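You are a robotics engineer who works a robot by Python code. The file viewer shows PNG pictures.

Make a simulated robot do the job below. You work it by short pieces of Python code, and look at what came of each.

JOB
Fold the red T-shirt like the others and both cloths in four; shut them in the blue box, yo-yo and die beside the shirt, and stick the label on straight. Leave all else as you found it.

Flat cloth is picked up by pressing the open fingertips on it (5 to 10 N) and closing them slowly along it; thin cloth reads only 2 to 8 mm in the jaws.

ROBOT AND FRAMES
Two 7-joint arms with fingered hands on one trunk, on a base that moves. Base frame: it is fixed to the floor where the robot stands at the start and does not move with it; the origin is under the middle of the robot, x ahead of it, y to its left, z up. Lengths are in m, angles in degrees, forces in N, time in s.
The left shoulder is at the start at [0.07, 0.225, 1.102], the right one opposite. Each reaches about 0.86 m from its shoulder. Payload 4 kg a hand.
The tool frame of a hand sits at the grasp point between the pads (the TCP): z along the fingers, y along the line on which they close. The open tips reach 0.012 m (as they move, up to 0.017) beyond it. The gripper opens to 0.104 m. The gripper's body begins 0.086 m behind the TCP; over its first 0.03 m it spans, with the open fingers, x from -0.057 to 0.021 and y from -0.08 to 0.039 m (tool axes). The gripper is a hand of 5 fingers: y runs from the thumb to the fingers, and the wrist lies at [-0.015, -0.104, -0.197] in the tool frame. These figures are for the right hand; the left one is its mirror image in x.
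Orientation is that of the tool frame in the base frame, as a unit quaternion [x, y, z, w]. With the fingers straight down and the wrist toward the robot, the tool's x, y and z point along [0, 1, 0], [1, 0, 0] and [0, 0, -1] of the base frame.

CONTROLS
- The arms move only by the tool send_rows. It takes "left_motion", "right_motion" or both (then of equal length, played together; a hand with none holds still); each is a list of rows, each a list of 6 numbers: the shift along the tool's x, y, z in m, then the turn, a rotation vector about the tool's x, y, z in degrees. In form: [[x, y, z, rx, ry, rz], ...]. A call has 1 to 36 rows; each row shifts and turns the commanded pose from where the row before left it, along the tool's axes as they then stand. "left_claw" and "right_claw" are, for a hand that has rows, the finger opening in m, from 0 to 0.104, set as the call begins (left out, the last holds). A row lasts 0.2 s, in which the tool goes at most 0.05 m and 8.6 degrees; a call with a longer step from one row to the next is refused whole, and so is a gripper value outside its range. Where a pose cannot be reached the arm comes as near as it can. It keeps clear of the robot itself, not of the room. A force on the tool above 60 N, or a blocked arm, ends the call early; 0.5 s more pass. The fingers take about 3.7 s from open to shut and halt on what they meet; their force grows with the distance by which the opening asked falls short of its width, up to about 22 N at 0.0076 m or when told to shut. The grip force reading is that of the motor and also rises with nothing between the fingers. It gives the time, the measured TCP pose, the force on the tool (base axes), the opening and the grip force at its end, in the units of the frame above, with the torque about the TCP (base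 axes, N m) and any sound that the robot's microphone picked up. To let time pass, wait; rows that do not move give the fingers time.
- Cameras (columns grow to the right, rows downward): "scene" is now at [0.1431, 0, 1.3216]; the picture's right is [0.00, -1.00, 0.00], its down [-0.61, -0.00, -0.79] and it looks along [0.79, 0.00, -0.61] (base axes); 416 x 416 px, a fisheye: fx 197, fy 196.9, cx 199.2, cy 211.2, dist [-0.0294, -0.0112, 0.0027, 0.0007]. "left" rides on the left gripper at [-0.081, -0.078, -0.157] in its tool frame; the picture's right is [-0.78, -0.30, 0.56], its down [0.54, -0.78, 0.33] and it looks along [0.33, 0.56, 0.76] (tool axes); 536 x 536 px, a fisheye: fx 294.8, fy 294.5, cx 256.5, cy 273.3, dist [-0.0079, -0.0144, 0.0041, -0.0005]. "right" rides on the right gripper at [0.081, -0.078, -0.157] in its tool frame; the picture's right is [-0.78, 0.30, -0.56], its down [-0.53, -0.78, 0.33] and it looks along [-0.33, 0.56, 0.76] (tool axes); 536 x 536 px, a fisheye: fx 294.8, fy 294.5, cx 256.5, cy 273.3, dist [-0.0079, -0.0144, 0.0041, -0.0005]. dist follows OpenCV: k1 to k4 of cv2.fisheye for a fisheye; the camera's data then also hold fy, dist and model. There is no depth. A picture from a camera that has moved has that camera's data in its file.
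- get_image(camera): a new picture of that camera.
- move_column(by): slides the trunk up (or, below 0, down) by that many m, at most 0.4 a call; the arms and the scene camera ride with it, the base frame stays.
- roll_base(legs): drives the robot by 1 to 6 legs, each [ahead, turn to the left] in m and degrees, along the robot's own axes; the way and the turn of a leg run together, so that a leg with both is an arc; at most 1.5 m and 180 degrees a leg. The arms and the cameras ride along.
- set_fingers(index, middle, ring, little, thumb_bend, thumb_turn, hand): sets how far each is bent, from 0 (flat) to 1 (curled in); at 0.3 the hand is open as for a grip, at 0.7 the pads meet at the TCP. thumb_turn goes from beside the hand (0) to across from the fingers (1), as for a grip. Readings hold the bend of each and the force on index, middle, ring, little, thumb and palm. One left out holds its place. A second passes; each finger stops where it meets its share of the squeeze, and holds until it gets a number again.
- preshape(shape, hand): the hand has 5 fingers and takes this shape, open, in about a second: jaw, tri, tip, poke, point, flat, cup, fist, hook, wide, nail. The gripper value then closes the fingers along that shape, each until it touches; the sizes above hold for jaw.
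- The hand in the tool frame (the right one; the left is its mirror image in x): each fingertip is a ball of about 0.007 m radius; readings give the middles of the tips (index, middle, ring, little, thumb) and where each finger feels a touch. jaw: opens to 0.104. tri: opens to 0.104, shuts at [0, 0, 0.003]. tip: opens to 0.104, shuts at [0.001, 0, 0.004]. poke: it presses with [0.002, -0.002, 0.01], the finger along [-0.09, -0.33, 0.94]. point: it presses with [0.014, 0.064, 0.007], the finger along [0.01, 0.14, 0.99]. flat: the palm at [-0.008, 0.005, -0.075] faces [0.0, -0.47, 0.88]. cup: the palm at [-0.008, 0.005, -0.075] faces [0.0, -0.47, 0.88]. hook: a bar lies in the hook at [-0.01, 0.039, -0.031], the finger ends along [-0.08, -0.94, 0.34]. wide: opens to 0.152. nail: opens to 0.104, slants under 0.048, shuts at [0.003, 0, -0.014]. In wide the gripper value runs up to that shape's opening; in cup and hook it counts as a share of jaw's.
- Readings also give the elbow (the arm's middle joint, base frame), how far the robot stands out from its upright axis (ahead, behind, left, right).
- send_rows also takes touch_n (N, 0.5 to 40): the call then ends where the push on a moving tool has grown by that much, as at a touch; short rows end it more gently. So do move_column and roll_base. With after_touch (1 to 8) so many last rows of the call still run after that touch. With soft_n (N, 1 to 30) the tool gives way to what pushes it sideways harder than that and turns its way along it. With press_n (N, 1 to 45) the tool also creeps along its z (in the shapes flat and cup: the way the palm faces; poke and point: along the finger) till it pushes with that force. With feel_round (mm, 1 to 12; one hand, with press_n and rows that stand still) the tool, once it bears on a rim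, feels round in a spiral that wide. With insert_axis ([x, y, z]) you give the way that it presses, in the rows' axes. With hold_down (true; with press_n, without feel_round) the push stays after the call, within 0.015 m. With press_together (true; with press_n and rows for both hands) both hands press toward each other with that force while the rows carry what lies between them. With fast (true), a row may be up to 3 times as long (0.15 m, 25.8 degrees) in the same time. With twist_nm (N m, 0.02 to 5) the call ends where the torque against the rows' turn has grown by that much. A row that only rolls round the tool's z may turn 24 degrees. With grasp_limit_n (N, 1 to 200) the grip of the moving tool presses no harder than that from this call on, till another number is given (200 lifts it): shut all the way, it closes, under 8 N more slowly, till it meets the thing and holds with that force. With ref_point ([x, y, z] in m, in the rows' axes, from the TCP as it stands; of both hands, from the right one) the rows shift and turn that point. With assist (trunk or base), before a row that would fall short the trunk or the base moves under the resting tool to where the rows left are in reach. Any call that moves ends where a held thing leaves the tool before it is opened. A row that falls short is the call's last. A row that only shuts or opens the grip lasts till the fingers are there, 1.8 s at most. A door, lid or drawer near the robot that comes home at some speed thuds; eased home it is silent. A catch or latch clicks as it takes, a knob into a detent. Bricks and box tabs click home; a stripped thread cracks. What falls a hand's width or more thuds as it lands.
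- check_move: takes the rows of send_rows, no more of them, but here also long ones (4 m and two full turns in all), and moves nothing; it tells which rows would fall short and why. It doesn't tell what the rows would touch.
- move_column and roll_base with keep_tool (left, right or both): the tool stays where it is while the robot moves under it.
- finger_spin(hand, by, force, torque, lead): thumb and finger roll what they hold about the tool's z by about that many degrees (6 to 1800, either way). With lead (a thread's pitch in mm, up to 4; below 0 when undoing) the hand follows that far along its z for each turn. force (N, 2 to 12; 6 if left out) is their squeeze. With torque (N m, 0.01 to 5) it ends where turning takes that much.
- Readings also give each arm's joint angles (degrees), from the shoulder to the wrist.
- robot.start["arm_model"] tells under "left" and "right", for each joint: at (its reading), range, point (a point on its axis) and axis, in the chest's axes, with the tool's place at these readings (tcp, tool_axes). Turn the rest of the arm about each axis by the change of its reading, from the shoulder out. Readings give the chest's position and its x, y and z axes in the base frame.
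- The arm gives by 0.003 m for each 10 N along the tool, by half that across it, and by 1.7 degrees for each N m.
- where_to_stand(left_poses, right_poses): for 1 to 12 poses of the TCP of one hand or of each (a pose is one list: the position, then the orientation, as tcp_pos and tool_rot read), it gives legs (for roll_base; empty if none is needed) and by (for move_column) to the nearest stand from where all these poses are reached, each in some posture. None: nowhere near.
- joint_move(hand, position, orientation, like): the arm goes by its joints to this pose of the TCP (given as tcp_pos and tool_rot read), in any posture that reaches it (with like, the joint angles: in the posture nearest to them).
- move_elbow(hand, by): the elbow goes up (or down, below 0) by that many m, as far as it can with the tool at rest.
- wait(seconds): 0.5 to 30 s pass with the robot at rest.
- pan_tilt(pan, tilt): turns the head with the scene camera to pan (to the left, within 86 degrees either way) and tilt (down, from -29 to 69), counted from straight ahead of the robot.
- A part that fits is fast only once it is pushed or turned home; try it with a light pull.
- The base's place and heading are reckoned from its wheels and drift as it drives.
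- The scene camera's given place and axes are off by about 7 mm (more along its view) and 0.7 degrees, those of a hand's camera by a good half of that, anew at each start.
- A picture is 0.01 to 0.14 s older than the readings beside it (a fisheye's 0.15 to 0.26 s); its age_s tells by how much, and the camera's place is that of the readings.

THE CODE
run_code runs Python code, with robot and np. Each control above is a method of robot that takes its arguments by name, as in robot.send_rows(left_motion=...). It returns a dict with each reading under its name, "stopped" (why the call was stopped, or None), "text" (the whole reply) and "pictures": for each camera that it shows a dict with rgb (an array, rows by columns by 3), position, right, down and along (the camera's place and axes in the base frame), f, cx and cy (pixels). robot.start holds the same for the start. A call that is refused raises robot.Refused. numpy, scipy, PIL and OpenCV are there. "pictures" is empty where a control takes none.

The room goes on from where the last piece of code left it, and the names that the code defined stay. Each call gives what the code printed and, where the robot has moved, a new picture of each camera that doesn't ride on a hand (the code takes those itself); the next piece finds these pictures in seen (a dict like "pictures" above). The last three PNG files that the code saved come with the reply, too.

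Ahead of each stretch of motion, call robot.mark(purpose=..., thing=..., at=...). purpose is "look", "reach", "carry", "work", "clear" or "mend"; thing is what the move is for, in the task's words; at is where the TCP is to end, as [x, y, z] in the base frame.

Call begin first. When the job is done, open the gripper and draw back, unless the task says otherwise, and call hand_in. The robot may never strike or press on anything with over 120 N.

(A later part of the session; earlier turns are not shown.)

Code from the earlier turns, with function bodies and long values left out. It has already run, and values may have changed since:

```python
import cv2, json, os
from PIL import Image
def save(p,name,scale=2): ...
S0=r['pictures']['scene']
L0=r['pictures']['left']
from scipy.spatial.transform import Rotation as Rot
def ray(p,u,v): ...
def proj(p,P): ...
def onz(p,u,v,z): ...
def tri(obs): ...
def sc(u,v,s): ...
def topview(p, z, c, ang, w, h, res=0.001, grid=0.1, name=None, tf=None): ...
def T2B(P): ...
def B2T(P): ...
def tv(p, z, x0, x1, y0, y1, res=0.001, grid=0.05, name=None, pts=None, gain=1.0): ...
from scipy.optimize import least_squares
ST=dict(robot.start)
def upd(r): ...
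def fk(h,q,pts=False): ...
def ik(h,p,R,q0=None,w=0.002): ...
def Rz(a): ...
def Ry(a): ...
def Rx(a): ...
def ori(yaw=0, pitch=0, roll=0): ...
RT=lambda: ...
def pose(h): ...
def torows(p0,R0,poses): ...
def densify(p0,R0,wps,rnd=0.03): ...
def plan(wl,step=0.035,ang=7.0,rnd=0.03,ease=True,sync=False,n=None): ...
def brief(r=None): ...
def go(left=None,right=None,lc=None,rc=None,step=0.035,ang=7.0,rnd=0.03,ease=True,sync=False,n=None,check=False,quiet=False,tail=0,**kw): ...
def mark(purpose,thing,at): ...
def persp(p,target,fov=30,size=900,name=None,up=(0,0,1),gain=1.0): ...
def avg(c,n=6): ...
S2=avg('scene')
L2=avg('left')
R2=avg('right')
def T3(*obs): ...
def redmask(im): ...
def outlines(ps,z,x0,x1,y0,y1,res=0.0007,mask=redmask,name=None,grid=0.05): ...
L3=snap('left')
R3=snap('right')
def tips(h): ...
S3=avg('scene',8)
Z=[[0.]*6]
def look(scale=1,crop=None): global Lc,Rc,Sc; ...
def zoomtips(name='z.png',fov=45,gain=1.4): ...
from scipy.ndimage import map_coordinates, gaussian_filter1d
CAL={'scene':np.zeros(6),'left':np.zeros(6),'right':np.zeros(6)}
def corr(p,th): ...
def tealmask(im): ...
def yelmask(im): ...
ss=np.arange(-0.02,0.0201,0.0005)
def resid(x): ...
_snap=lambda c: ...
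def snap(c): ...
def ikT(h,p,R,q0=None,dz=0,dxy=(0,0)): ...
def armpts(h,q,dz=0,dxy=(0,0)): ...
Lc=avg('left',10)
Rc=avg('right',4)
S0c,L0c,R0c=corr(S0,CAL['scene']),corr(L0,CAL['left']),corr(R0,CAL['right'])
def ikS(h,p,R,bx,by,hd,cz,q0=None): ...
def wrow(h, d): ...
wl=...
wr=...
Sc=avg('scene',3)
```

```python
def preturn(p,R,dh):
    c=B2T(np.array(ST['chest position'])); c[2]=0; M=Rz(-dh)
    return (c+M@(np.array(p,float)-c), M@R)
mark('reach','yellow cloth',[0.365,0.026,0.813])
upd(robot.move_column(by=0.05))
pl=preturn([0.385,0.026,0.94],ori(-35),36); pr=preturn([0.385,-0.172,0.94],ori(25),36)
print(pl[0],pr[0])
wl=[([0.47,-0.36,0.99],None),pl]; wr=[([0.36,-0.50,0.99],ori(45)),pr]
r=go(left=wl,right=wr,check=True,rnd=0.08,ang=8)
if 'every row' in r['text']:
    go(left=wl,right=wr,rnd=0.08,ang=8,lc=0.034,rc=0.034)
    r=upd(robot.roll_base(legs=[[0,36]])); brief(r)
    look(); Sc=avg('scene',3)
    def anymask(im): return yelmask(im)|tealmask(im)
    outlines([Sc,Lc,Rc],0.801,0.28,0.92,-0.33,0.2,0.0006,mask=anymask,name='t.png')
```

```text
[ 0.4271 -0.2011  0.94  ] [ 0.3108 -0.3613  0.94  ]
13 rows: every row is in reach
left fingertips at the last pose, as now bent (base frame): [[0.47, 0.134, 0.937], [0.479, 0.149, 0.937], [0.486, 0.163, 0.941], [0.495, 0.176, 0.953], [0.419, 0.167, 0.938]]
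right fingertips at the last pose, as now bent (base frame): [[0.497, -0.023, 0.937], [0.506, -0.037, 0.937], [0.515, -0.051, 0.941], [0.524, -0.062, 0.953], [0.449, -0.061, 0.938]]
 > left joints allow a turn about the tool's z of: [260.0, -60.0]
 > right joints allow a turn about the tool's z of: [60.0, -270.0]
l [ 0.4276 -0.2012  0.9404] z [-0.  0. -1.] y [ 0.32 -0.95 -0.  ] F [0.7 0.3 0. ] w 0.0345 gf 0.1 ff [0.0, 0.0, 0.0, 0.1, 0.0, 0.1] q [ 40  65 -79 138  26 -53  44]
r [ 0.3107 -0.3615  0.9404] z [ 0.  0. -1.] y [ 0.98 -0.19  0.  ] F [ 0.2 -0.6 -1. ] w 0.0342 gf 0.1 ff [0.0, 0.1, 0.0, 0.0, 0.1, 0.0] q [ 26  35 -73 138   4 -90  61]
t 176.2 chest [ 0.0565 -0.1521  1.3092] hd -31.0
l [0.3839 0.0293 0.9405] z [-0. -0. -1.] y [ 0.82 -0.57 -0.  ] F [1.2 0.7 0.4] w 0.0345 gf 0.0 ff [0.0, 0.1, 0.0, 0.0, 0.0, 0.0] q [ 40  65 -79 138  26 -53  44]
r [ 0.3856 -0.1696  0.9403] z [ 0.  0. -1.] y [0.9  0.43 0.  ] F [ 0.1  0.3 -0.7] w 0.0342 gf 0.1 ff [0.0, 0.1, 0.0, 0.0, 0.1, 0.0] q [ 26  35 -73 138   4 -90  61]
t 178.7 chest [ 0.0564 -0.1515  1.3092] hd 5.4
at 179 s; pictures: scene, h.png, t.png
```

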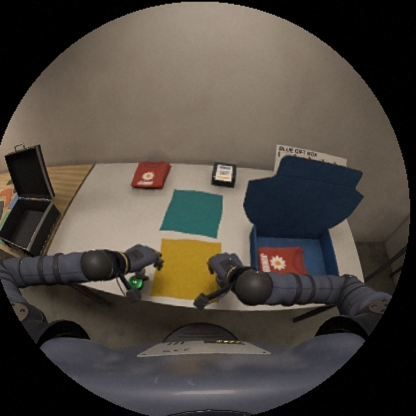

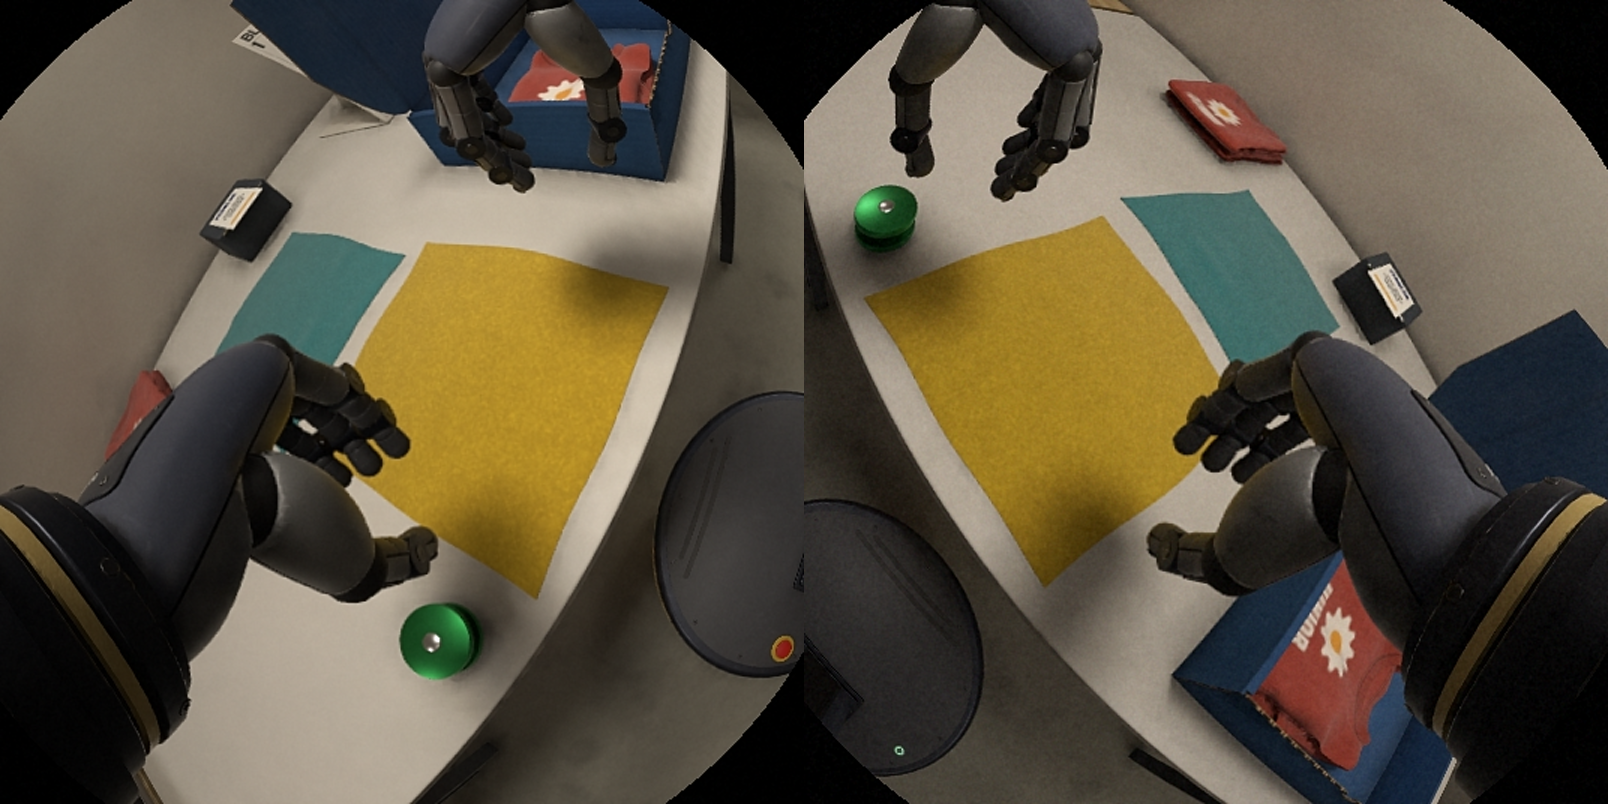

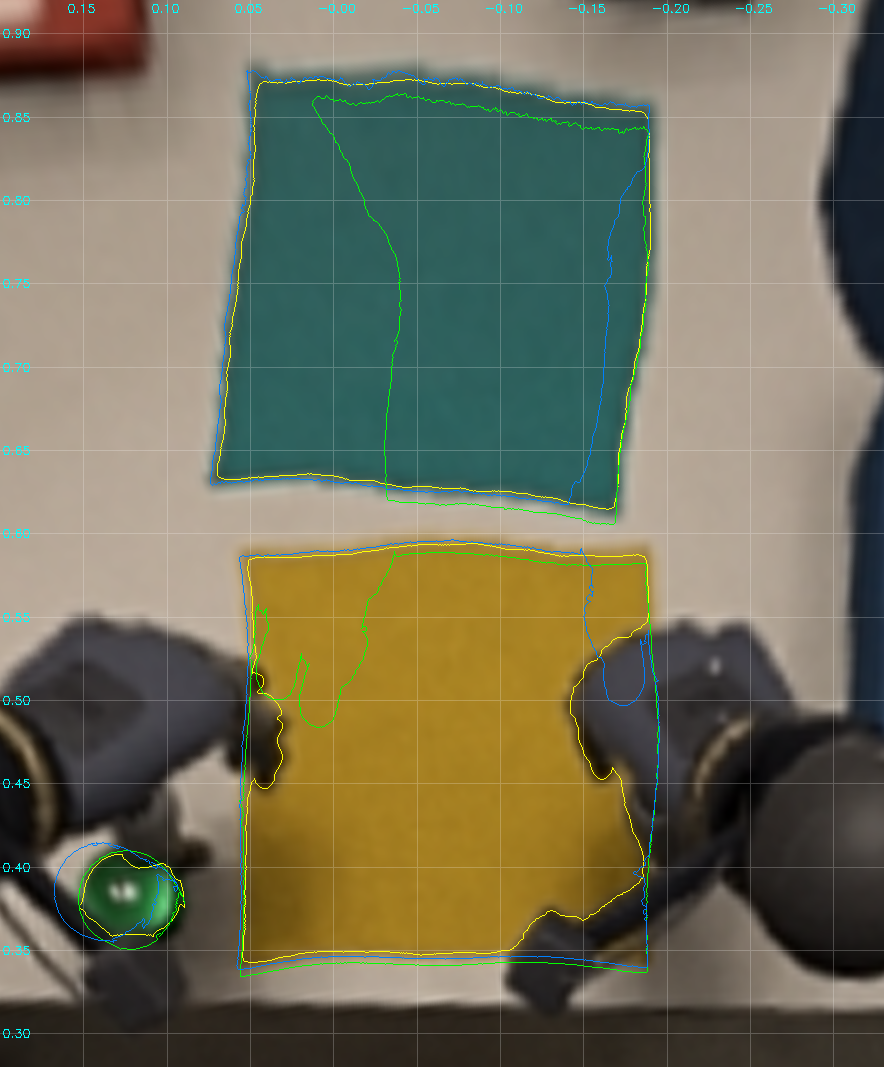

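```python
def collect(ref,pics,zc,box,masks):
    x0,x1,y0,y1=box; res=0.001; base=tv(ref,zc,x0,x1,y0,y1,res,0); smp=[]
    for mk,ch in masks:
        cs,_=cv2.findContours(mk(base),cv2.RETR_EXTERNAL,cv2.CHAIN_APPROX_NONE); c=max(cs,key=len)[:,0,:].astype(float)
        c=gaussian_filter1d(c,4,axis=0,mode='wrap'); n=len(c)
        for i in range(0,n,10):
            a,b=c[i]-c[i-15],c[(i+15)%n]-c[i]
            if a@b/np.linalg.norm(a)/np.linalg.norm(b)<0.985: continue
            t=(a+b)/np.linalg.norm(a+b); P=np.array([x1-c[i,1]*res,y1-c[i,0]*res,zc]); N=np.array([t[0],-t[1],0.])
            if mk(base)[int(np.clip(c[i,1]-N[0]*8,0,base.shape[0]-1)),int(np.clip(c[i,0]-N[1]*8,0,base.shape[1]-1))]: N=-N
            smp.append((P,N,mk,ch))
    out=[]
    for cam,p in pics:
        for i,(P,N,mk,ch) in enumerate(smp):
            m=proj(p,T2B(P+ss[:,None]*N))
            if m.min()<3 or m.max()>p['rgb'].shape[0]-4: continue
            pr=np.stack([map_coordinates(p['rgb'][...,j].astype(float),m.T[::-1],order=1) for j in range(3)],1)
            if not mk(pr[None,:8])[0].all(): continue
            o=pr[-8:].mean(0)
            if o.min()<85 or o.max()/o.min()>1.35: continue
            g=gaussian_filter1d(pr[:,ch],3,order=1); j=np.argmax(g)
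            if j<8 or j>len(ss)-9: continue
            w=np.clip(g-0.5*g[j],0,None); w[:max(0,j-8)]=0; w[j+9:]=0
            s=(w*ss).sum()/w.sum(); uv=proj(p,T2B(P+s*N)); mmpx=0.001/np.linalg.norm(proj(p,T2B(P+(s+0.001)*N))-uv)
            M=np.stack([p['right'],p['down'],p['along']],1)
            out.append((cam,p,i,M.T@ray(p,*uv),mmpx,P,N))
    return out
def uncorr(p,th):
    M=np.stack([p['right'],p['down'],p['along']],1)@Rot.from_rotvec(th[3:]).as_matrix().T
    q=dict(p); q['right'],q['down'],q['along']=M.T; q['position']=p['position']-M@th[:3]; return q
Lc=avg('left',3);Rc=avg('right',3)
RAW4={c:uncorr(p,CAL[c]) for c,p in(('scene',Sc),('left',Lc),('right',Rc))}
SETS=[collect(S2,[('scene',S2),('left',L2),('right',R2),('left',L3),('right',R3),('scene',S3)],0.802,(0.3,0.92,-0.3,0.62),((redmask,1),(tealmask,0),(yelmask,2))),
      collect(corr(RAW4['right'],CAL['right']),list(RAW4.items()),0.802,(0.3,0.92,-0.25,0.085),((tealmask,0),(yelmask,2))),
      collect(S0c,[('scene',S0),('left',L0)],0.802,(0.3,0.92,-0.25,0.085),((tealmask,0),(yelmask,2)))]
print([len(s) for s in SETS])
PRE=[]
for S in SETS:
    PRE.append(dict(ci=np.array([('scene','left','right').index(o[0]) for o in S]),pos=np.array([o[1]['position'] for o in S]),M=np.array([np.stack([o[1]['right'],o[1]['down'],o[1]['along']],1) for o in S]),idx=np.array([o[2] for o in S]),d=np.array([o[3] for o in S]),w=1/(0.25*np.array([o[4] for o in S])+0.0003),P=np.array([o[5] for o in S]),N=np.array([o[6] for o in S])))
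def resid2(x):
    th=x.reshape(3,6); Rm=Rot.from_rotvec(th[:,3:]).as_matrix(); out=[]
    for D in PRE:
        pos=D['pos']+np.einsum('nij,nj->ni',D['M'],th[D['ci'],:3]); dr=np.einsum('nij,njk,nk->ni',D['M'],Rm[D['ci']],D['d'])
        X=B2T(pos+dr*((D['P'][:,2]-pos[:,2])/dr[:,2])[:,None]); d=((X-D['P'])*D['N']).sum(1); w=D['w']
        mean=np.bincount(D['idx'],d*w*w)/np.maximum(np.bincount(D['idx'],w*w),1e-9); out.append((d-mean[D['idx']])*w*0.4)
    out.append(np.r_[x[0:3]/0.005,x[3:6]/np.radians(0.5),x[6:9]/0.0025,x[9:12]/np.radians(0.27),x[12:15]/0.0025,x[15:18]/np.radians(0.27)])
    return np.concatenate(out)
x0=np.r_[CAL['scene'],CAL['left'],CAL['right']]
s=least_squares(resid2,x0,loss='soft_l1',x_scale=0.005)
print(np.std(resid2(x0)[:-18])/0.4,np.std(resid2(s.x)[:-18])/0.4)
for i,c in enumerate(('scene','left','right')):
    CAL[c]=s.x[6*i:6*i+6]; print(c,CAL[c][:3]*1000,np.degrees(CAL[c][3:]))
Sc,Lc,Rc=[corr(RAW4[c],CAL[c]) for c in('scene','left','right')]
outlines([Sc,Lc,Rc],0.802,0.28,0.92,-0.33,0.2,0.0006,mask=anymask,name='t.png');
```

```text
[910, 289, 182]
1.1692245095850033 0.5463897211951757
scene [-3.5198  2.2031  6.9258] [0.6824 0.1761 0.5956]
left [-1.3965 -1.4759 -1.8128] [ 0.2862 -0.2938  0.6916]
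right [-2.2374 -1.2228 -4.1933] [-0.2231  0.2577  0.1279]
at 179 s; pictures: t.png
```

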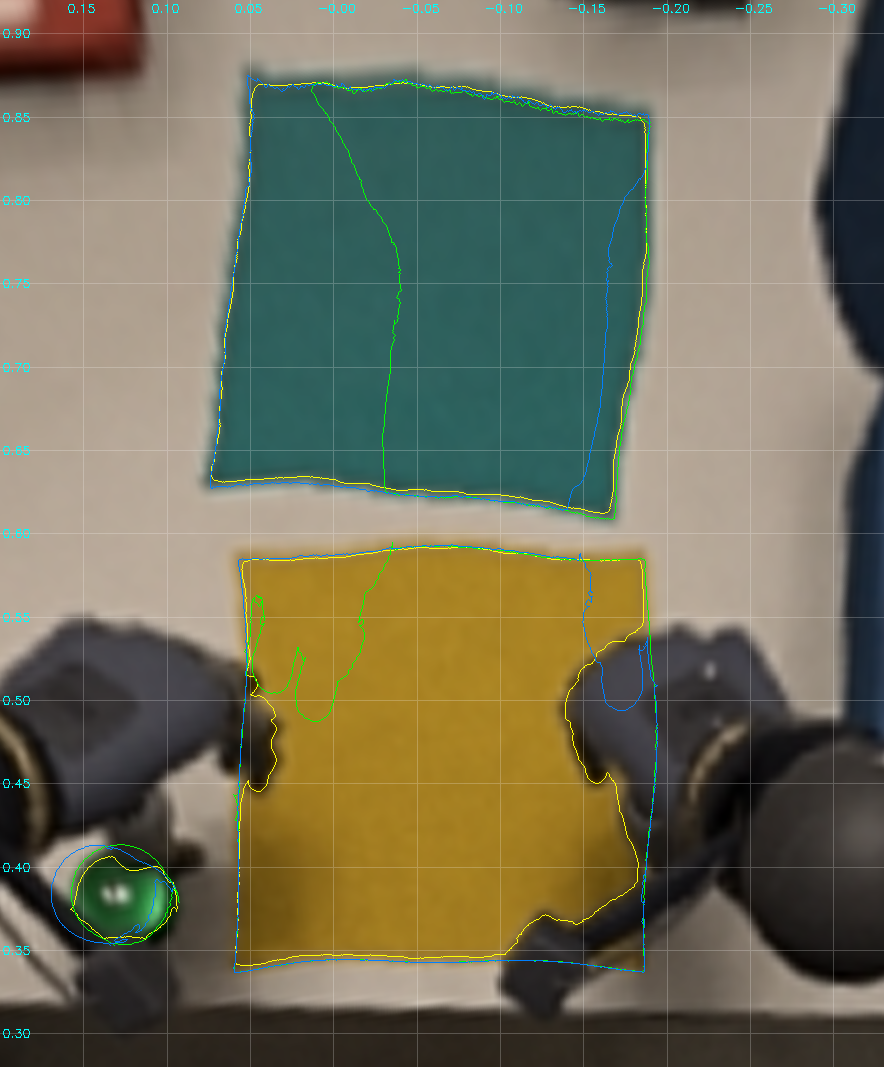

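```python
def pinch(hs,w,comp,F=7,lim=9,npress=6):
    r=upd(robot.send_rows(**{h+'_motion':Z*npress for h in hs},press_n=F))
    for h in hs: print(h,'pressed',pose(h)[0],ST[h+'_contact_force'],np.round(tips(h)[[0,1,4]],4).tolist())
    n=int(round(w/0.028/0.2))
    r=upd(robot.send_rows(**{h+'_motion':[wrow(h,np.array(comp[h])/n)]*n+Z*4 for h in hs},**{h+'_claw':0 for h in hs},press_n=F,grasp_limit_n=lim)); brief(r)
    for h in hs: print(h,np.array(ST[h+'_fingertips'])[[0,1,4]].tolist())
def yv(a): return np.array([np.cos(np.radians(a)),np.sin(np.radians(a)),0])
wl=[([0.368,0.036,0.86],ori(-35,1.5)),([0.366,0.037,0.815],ori(-35,1.5))]
wr=[([0.37,-0.166,0.86],ori(30,1.5)),([0.368,-0.166,0.815],ori(30,1.5))]
r=go(left=wl,right=wr,check=True,step=0.025)
if 'every row' in r['text']:
    go(left=wl,right=wr,step=0.025,quiet=True)
    pinch(['left','right'],0.034,{'left':0.012*yv(-35),'right':0.012*yv(30)})
    look(); zoomtips(fov=50,name='z0.png')
    mark('work','yellow cloth',[0.39,0.032,0.85])
    go(left=[([0.387,0.032,0.853],Ry(4)@ori(-35))],right=[([0.389,-0.162,0.853],Ry(3)@ori(29))],step=0.015)
    look(); zoomtips(fov=60)
```

```text
8 rows: every row is in reach
left fingertips at the last pose, as now bent (base frame): [[0.262, 0.278, 0.812], [0.26, 0.295, 0.812], [0.257, 0.311, 0.816], [0.257, 0.327, 0.828], [0.213, 0.276, 0.812]]
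right fingertips at the last pose, as now bent (base frame): [[0.381, 0.161, 0.812], [0.397, 0.156, 0.812], [0.413, 0.152, 0.816], [0.428, 0.15, 0.828], [0.373, 0.112, 0.811]]
left pressed [0.3658 0.0364 0.8128] [0.2, 0.9, 6.9] [[0.382, 0.0181, 0.8095], [0.3918, 0.0315, 0.8091], [0.3457, 0.0519, 0.8092]]
right pressed [ 0.3678 -0.1663  0.8128] [-0.7, -1.3, 7.1] [[0.3859, -0.1491, 0.8098], [0.3941, -0.1632, 0.8093], [0.3459, -0.179, 0.8091]]
 > left_mean force: [-0.83, -0.35, 7.31]
 > right_mean force: [-0.84, 0.26, 7.02]
 > left joints allow a turn about the tool's z of: [40.0, -140.0]
 > right joints allow a turn about the tool's z of: [100.0, -80.0]
l [0.3752 0.0295 0.8127] z [ 0.02 -0.01 -1.  ] y [ 0.82 -0.58  0.02] F [-1.1  0.1  6.6] w 0.0 gf 8.6 ff [0.0, 0.0, 0.0, 0.1, 0.0, 0.1] q [ 25  58 -81 119   6 -38  48]
r [ 0.3781 -0.1591  0.8136] z [ 0.02  0.01 -1.  ] y [0.86 0.5  0.03] F [-0.4 -0.3  7.9] w 0.0 gf 8.8 ff [0.0, 0.0, 0.1, 0.0, 0.0, 0.0] q [ 19  35 -80 118 -10 -66  63]
t 184.6 chest [ 0.0552 -0.152   1.3092] hd 5.4
left [[-0.0062, 0.0037, 0.0046], [0.0109, -0.001, 0.0028], [0.0011, -0.0036, 0.0029]]
right [[0.0059, 0.0019, 0.0047], [-0.0125, 0.0027, 0.0051], [-0.0008, -0.0113, 0.0041]]
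 > left joints allow a turn about the tool's z of: [240.0, -90.0]
 > right joints allow a turn about the tool's z of: [80.0, -260.0]
l [0.3869 0.0321 0.8507] z [-0.06 -0.   -1.  ] y [ 0.82 -0.57 -0.05] F [0.3 0.8 0.1] w 0.0 gf 2.6 ff [0.1, 0.0, 0.0, 0.0, 0.1, 0.1] q [ 34  60 -82 124  22 -44  42]
r [ 0.3891 -0.1631  0.8496] z [-0.05 -0.   -1.  ] y [ 0.87  0.48 -0.05] F [-1.6  0.7 -0.4] w 0.0 gf 8.7 ff [0.0, 0.0, 0.0, 0.0, 0.1, 0.0] q [ 22  36 -76 123   2 -73  60]
t 186.3 chest [ 0.0563 -0.1519  1.3092] hd 5.4
at 187 s; pictures: scene, z0.png, h.png, z.png
```

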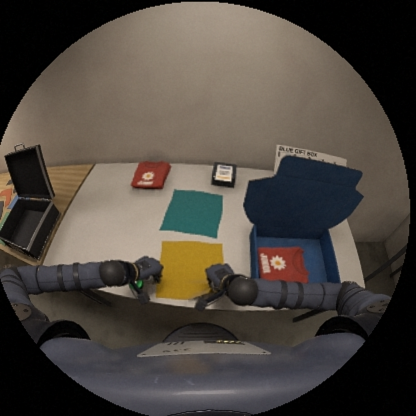

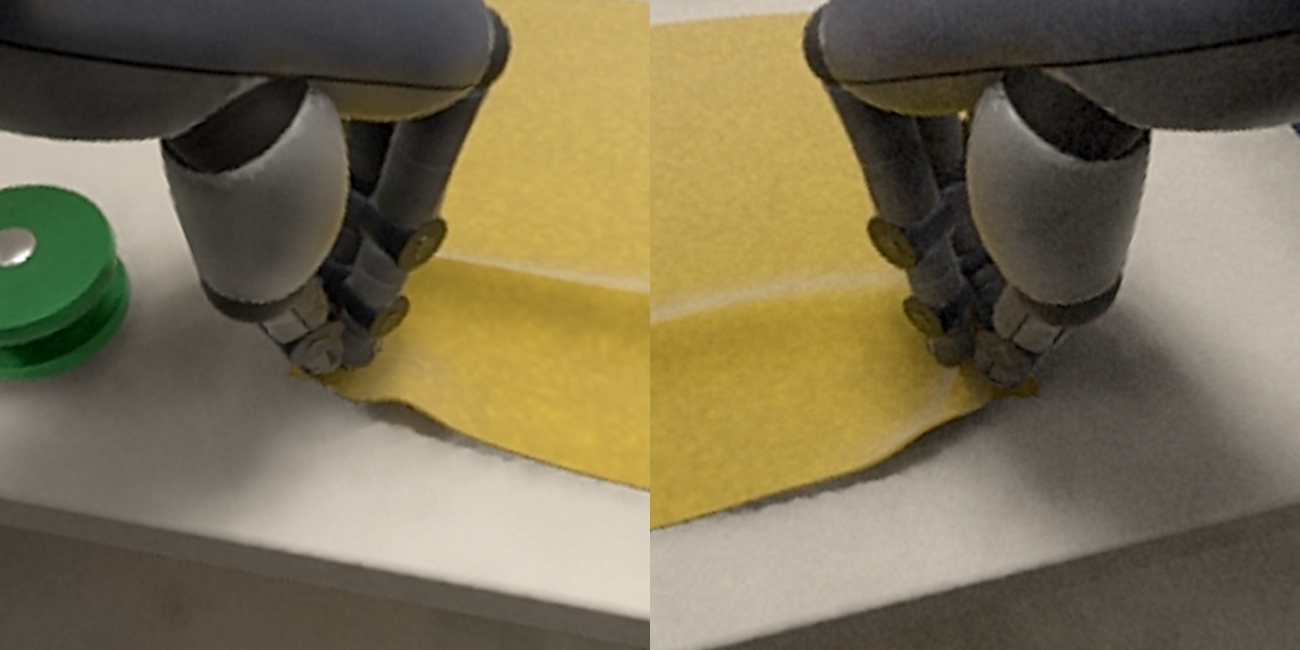

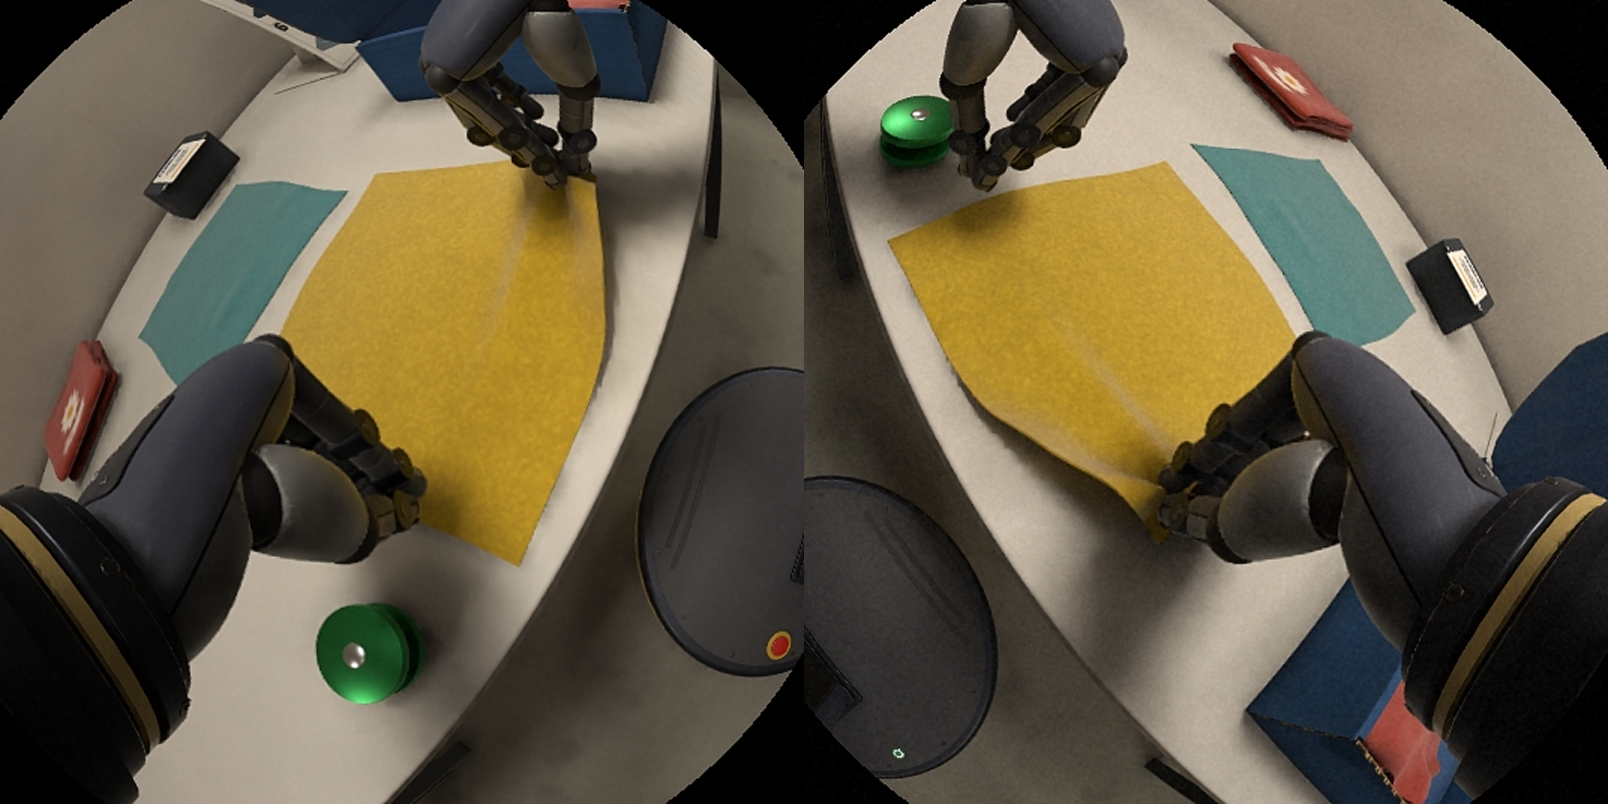

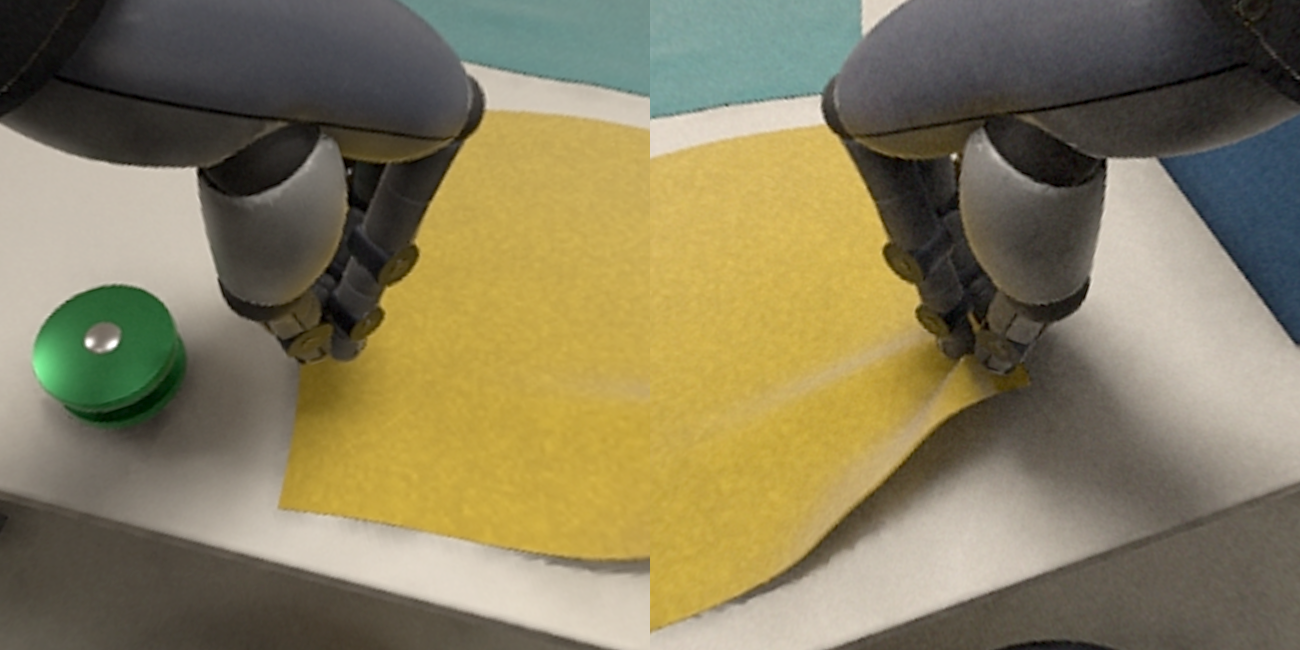

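```python
outlines([Lc,Rc],0.802,0.3,0.62,-0.22,0.12,0.0004,mask=yelmask,name='t.png',grid=0.02);
```

```text
at 187 s; pictures: t.png
```

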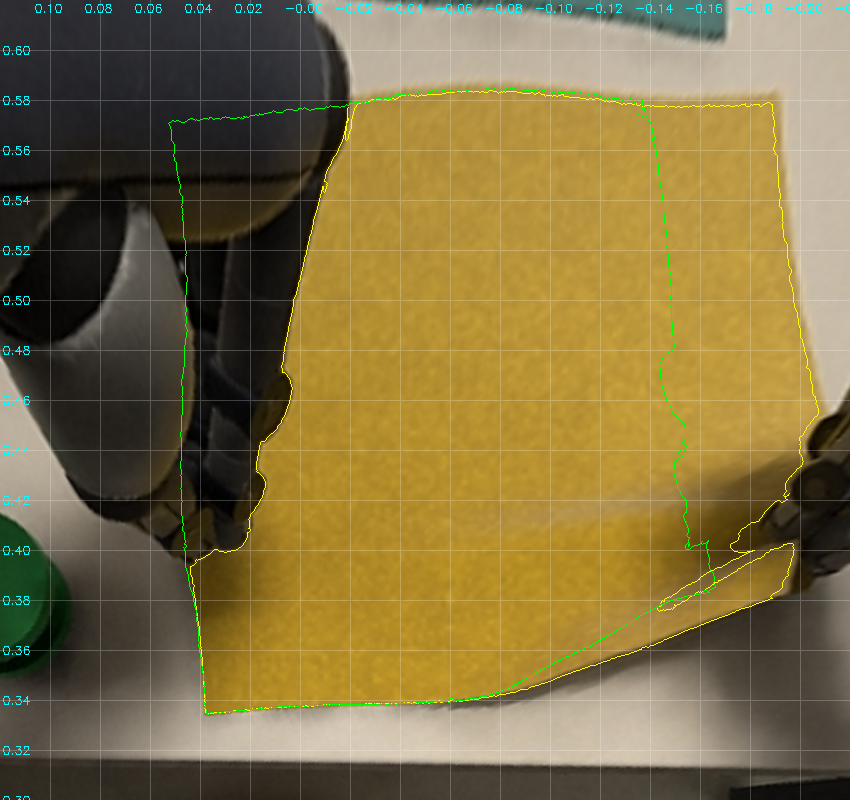

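```python
mark('mend','yellow cloth',[0.371,0.011,0.813])
go(left=[([0.374,0.014,0.845],ori(-35,0)),([0.371,0.011,0.816],ori(-35,0))],lc=0.044,n=9,rnd=0.01,quiet=True)
pinch(['left'],0.044,{'left':0.010*yv(-35)},F=7,lim=9)
look(); zoomtips(fov=50,name='z0.png')
```

```text
left pressed [0.3721 0.0105 0.8126] [-0.1, 0.2, 8.6] [[0.3922, -0.011, 0.809], [0.4018, 0.0022, 0.8084], [0.3465, 0.0284, 0.8097]]
 > left_mean force: [-1.2, -0.64, 7.72]
 > right_mean force: [-1.88, -0.47, -0.45]
 > left joints allow a turn about the tool's z of: [40.0, -130.0]
l [0.379  0.0055 0.8127] z [-0.  0. -1.] y [ 0.82 -0.57 -0.01] F [-0.9 -0.2  6.4] w 0.0 gf 9.2 ff [0.1, 0.0, 0.0, 0.0, 0.1, 0.0] q [ 26  53 -81 119   8 -43  46]
r [ 0.3888 -0.1631  0.8493] z [-0.05 -0.   -1.  ] y [ 0.87  0.48 -0.04] F [-1.7  1.  -0.5] w 0.0 gf 8.5 ff [0.1, 0.1, 0.1, 0.1, 0.0, 0.0] q [ 22  36 -76 123   2 -73  60]
t 194.1 chest [ 0.056  -0.1521  1.3091] hd 5.4
left [[-0.0065, 0.002, 0.004], [0.0111, 0.0009, 0.0042], [0.0001, -0.0099, 0.0029]]
at 194 s; pictures: scene, h.png, z0.png
```

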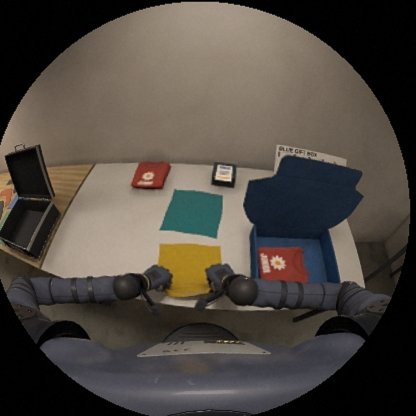

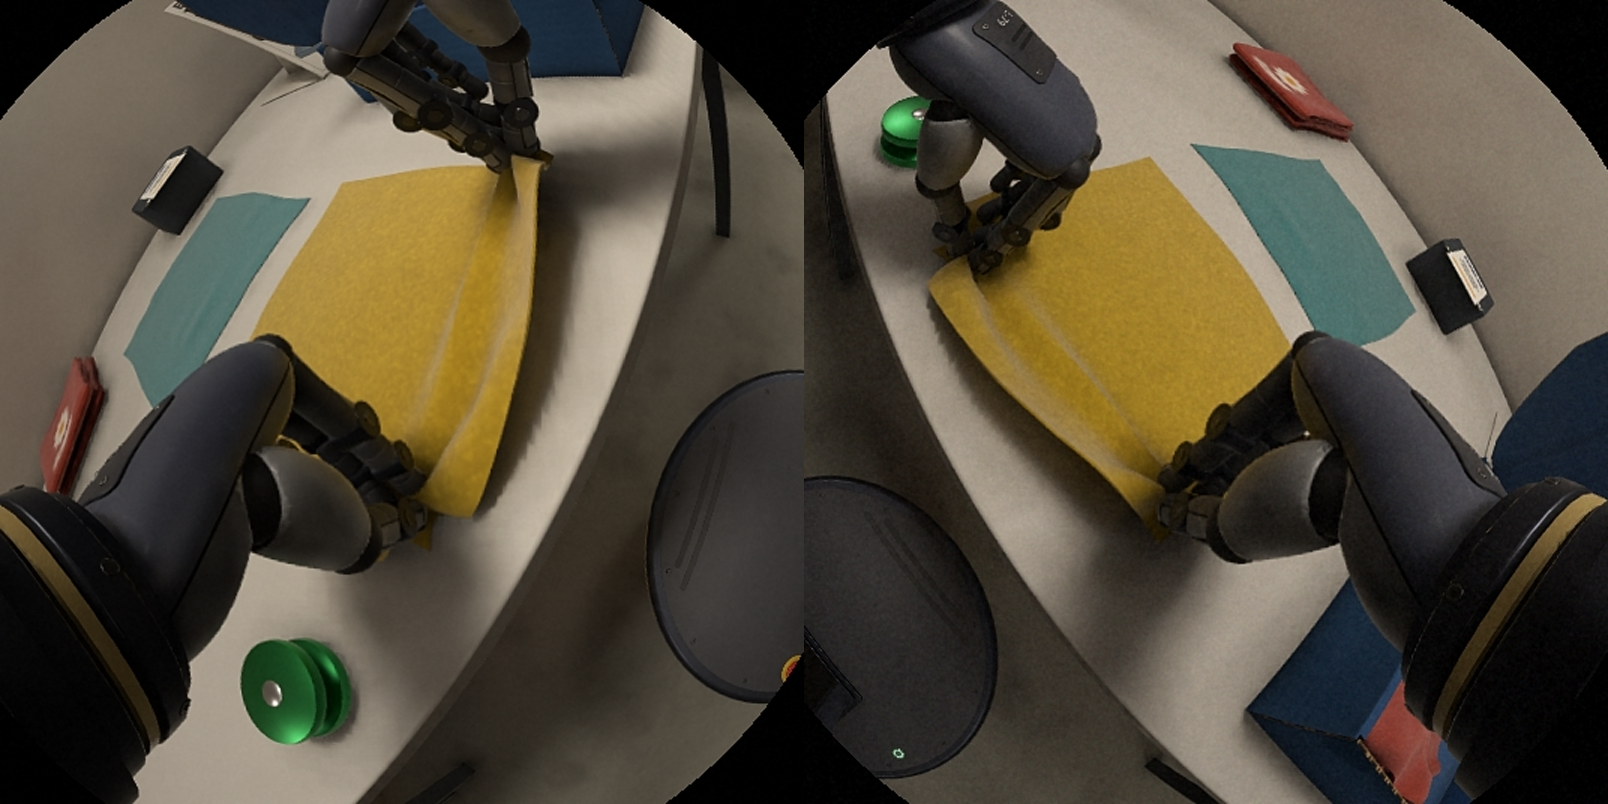

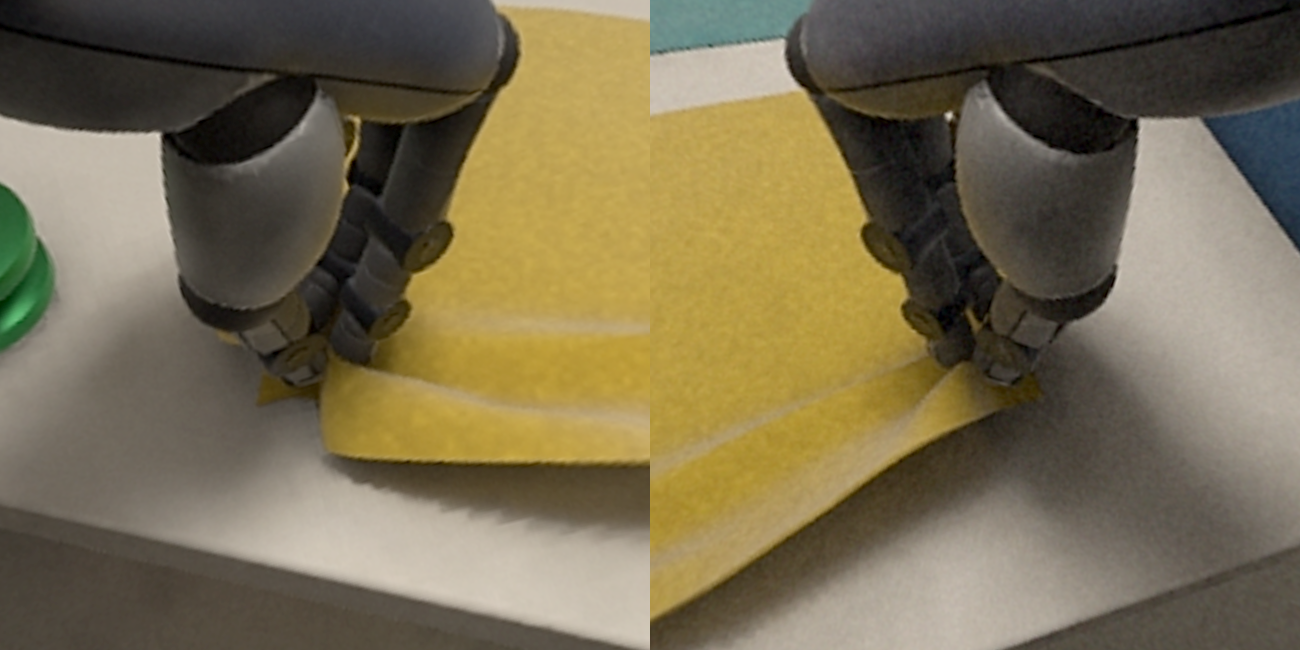

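```python
FL=B2T(onz(Rc,*sc(1150-804,157,1.5),0.802)); FR=B2T(onz(Lc,*sc(342,183,1.5),0.802)); print(FL,FR)
mark('work','yellow cloth',[0.51,0.018,0.85])
xl,xr=FL[0]-0.062,FR[0]-0.058
wl=[([0.392,0.012,0.855],Ry(3)@ori(-34)),([0.415,0.018,0.878],Ry(8)@ori(-32)),([0.45,0.019,0.886],Ry(14)@ori(-30)),([xl-0.018,0.019,0.872],Ry(20)@ori(-28)),([xl,0.019,0.848],Ry(24)@ori(-27))]
wr=[([0.393,-0.163,0.856],Ry(4)@ori(28)),([0.417,-0.165,0.88],Ry(8)@ori(27)),([0.452,-0.166,0.889],Ry(13)@ori(25)),([xr-0.018,-0.166,0.874],Ry(18)@ori(23)),([xr,-0.166,0.849],Ry(22)@ori(22))]
r=go(left=wl,right=wr,check=True,step=0.018,sync=True)
if 'every row' in r['text']:
    go(left=wl,right=wr,step=0.018,sync=True)
    look(); Sc=avg('scene',3)
    a=tv(Lc,0.803,0.38,0.64,-0.24,0.1,0.0005,0.02); b=tv(Rc,0.803,0.38,0.64,-0.24,0.1,0.0005,0.02); c=tv(Sc,0.803,0.38,0.64,-0.24,0.1,0.0005,0.02)
    Image.fromarray(np.vstack([np.hstack([a,b]),np.hstack([c,c*0])])).save('t.png')
```

```text
[0.5603 0.0612 0.802 ] [ 0.5697 -0.184   0.802 ]
13 rows: every row is in reach
left fingertips at the last pose, as now bent (base frame): [[0.348, 0.352, 0.844], [0.341, 0.369, 0.841], [0.335, 0.385, 0.841], [0.337, 0.402, 0.849], [0.335, 0.356, 0.848]]
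right fingertips at the last pose, as now bent (base frame): [[0.478, 0.239, 0.845], [0.494, 0.232, 0.841], [0.508, 0.225, 0.845], [0.525, 0.223, 0.853], [0.479, 0.226, 0.848]]
 > left joints allow a turn about the tool's z of: [110.0, -170.0]
 > right joints allow a turn about the tool's z of: [140.0, -130.0]
l [0.4988 0.0189 0.8466] z [-0.41 -0.   -0.91] y [ 0.81 -0.46 -0.36] F [ 0.3 -1.4  1.3] w 0.0 gf 9.0 ff [0.0, 0.0, 0.1, 0.0, 0.0, 0.0] q [ 50  40 -80  94  63 -58  24]
r [ 0.5123 -0.1657  0.8489] z [-0.38  0.   -0.93] y [ 0.86  0.38 -0.35] F [ 0.2  2.4 -0.3] w 0.0 gf 9.0 ff [0.0, 0.1, 0.0, 0.1, 0.0, 0.0] q [ 38  28 -65  97  40 -73  45]
t 197.2 chest [ 0.0564 -0.1518  1.309 ] hd 5.4
at 197 s; pictures: scene, h.png, t.png
```

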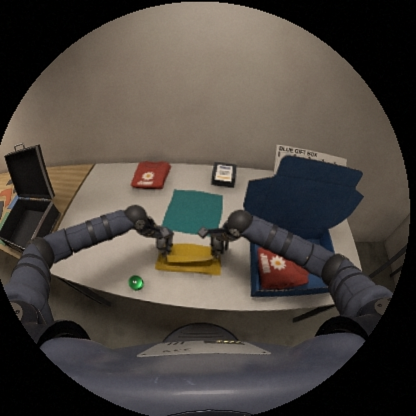

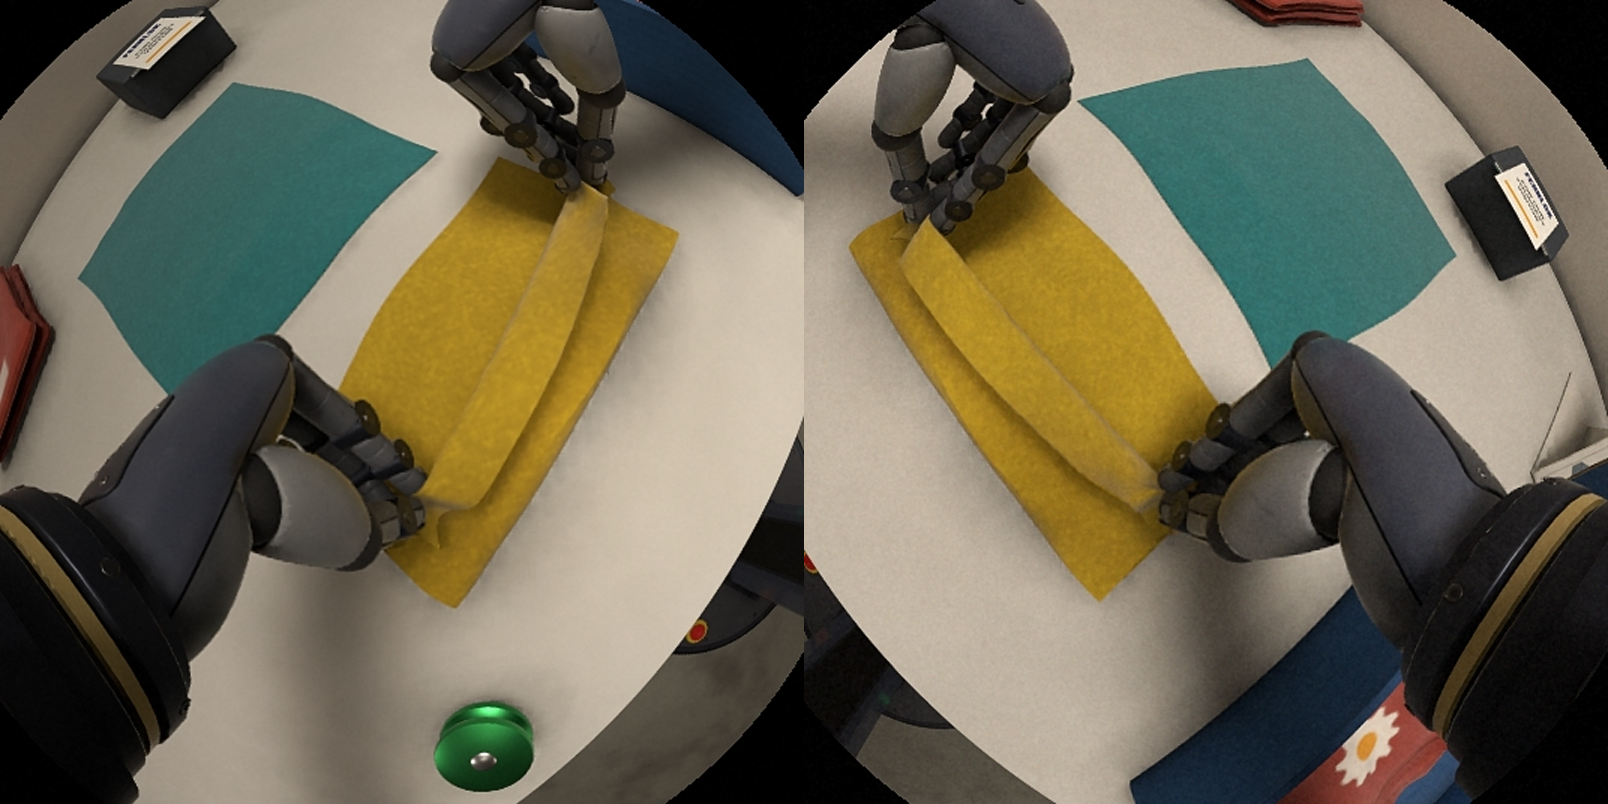

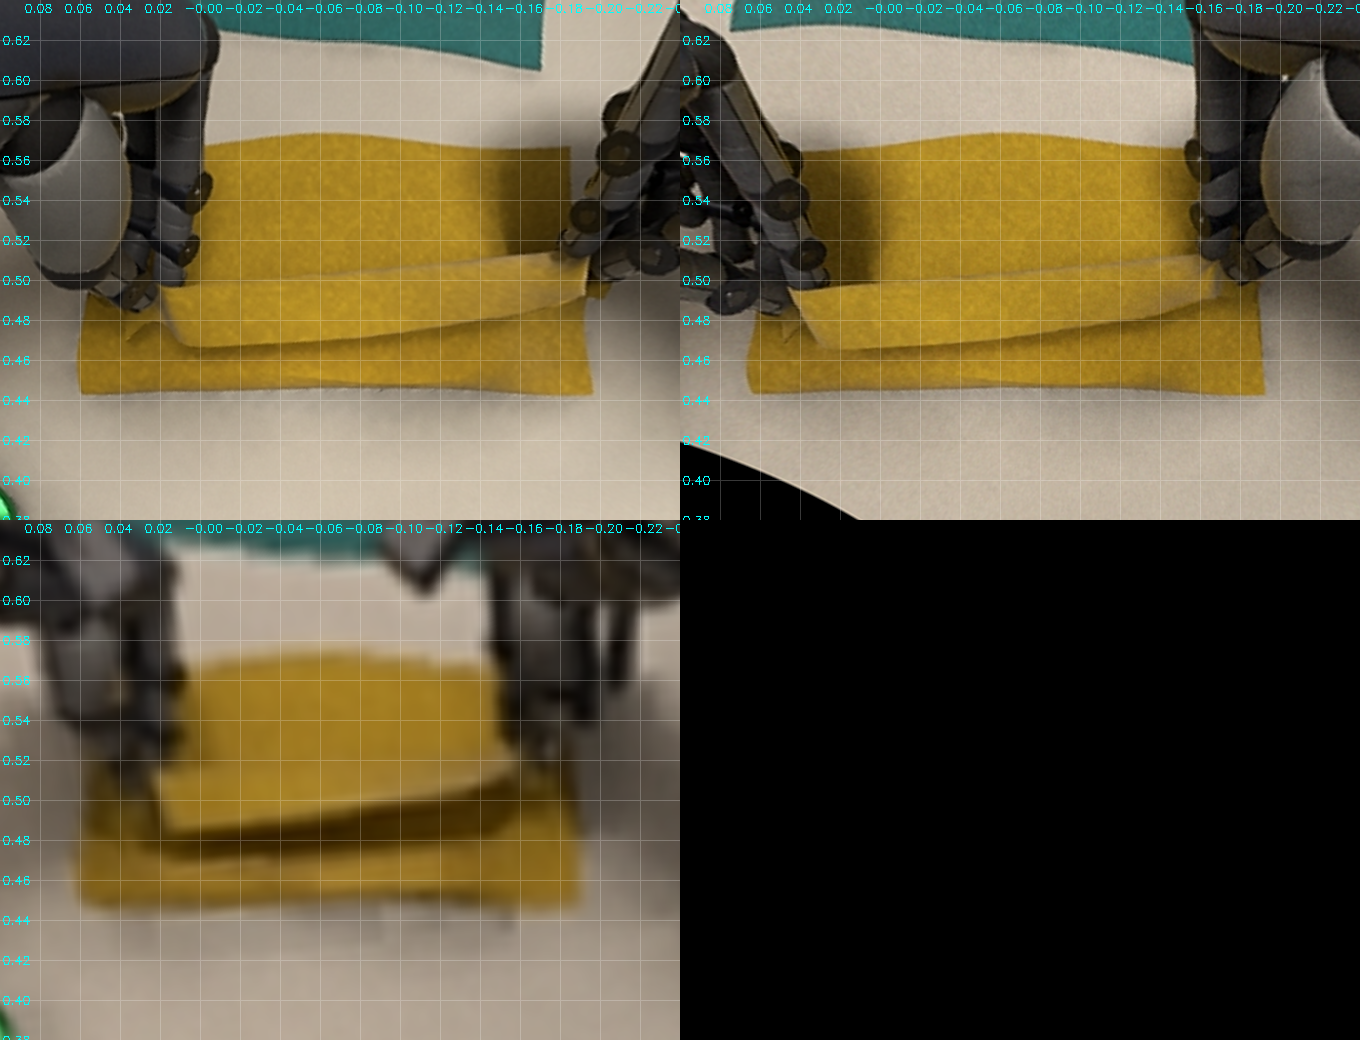

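```python
go(left=[([0.508,0.019,0.833],Ry(36)@ori(-27))],right=[([0.520,-0.163,0.833],Ry(34)@ori(22))],step=0.012,quiet=True)
mark('clear','yellow cloth',[0.59,0.03,0.9])
go(left=[([0.516,0.019,0.833],Ry(26)@ori(-25))],right=[([0.527,-0.163,0.833],Ry(25)@ori(20))],n=5,lc=0.03,rc=0.03)
look()
```

```text
> left joints allow a turn about the tool's z of: [90.0, -140.0]
 > right joints allow a turn about the tool's z of: [120.0, -100.0]
l [0.5155 0.019  0.8325] z [-0.44 -0.   -0.9 ] y [ 0.81 -0.43 -0.4 ] F [ 1.9 -0.8  0.9] w 0.0293 gf 0.0 ff [0.1, 0.1, 0.1, 0.1, 0.0, 0.0] q [ 51  36 -80  86  65 -59  22]
r [ 0.527  -0.1636  0.8323] z [-0.42  0.   -0.91] y [ 0.85  0.34 -0.4 ] F [ 0.1 -0.1 -0.6] w 0.0287 gf 0.0 ff [0.0, 0.1, 0.0, 0.0, 0.0, 0.0] q [ 40  25 -66  89  43 -72  44]
t 200.4 chest [ 0.0565 -0.1518  1.3093] hd 5.4
at 200 s; pictures: scene, h.png
```

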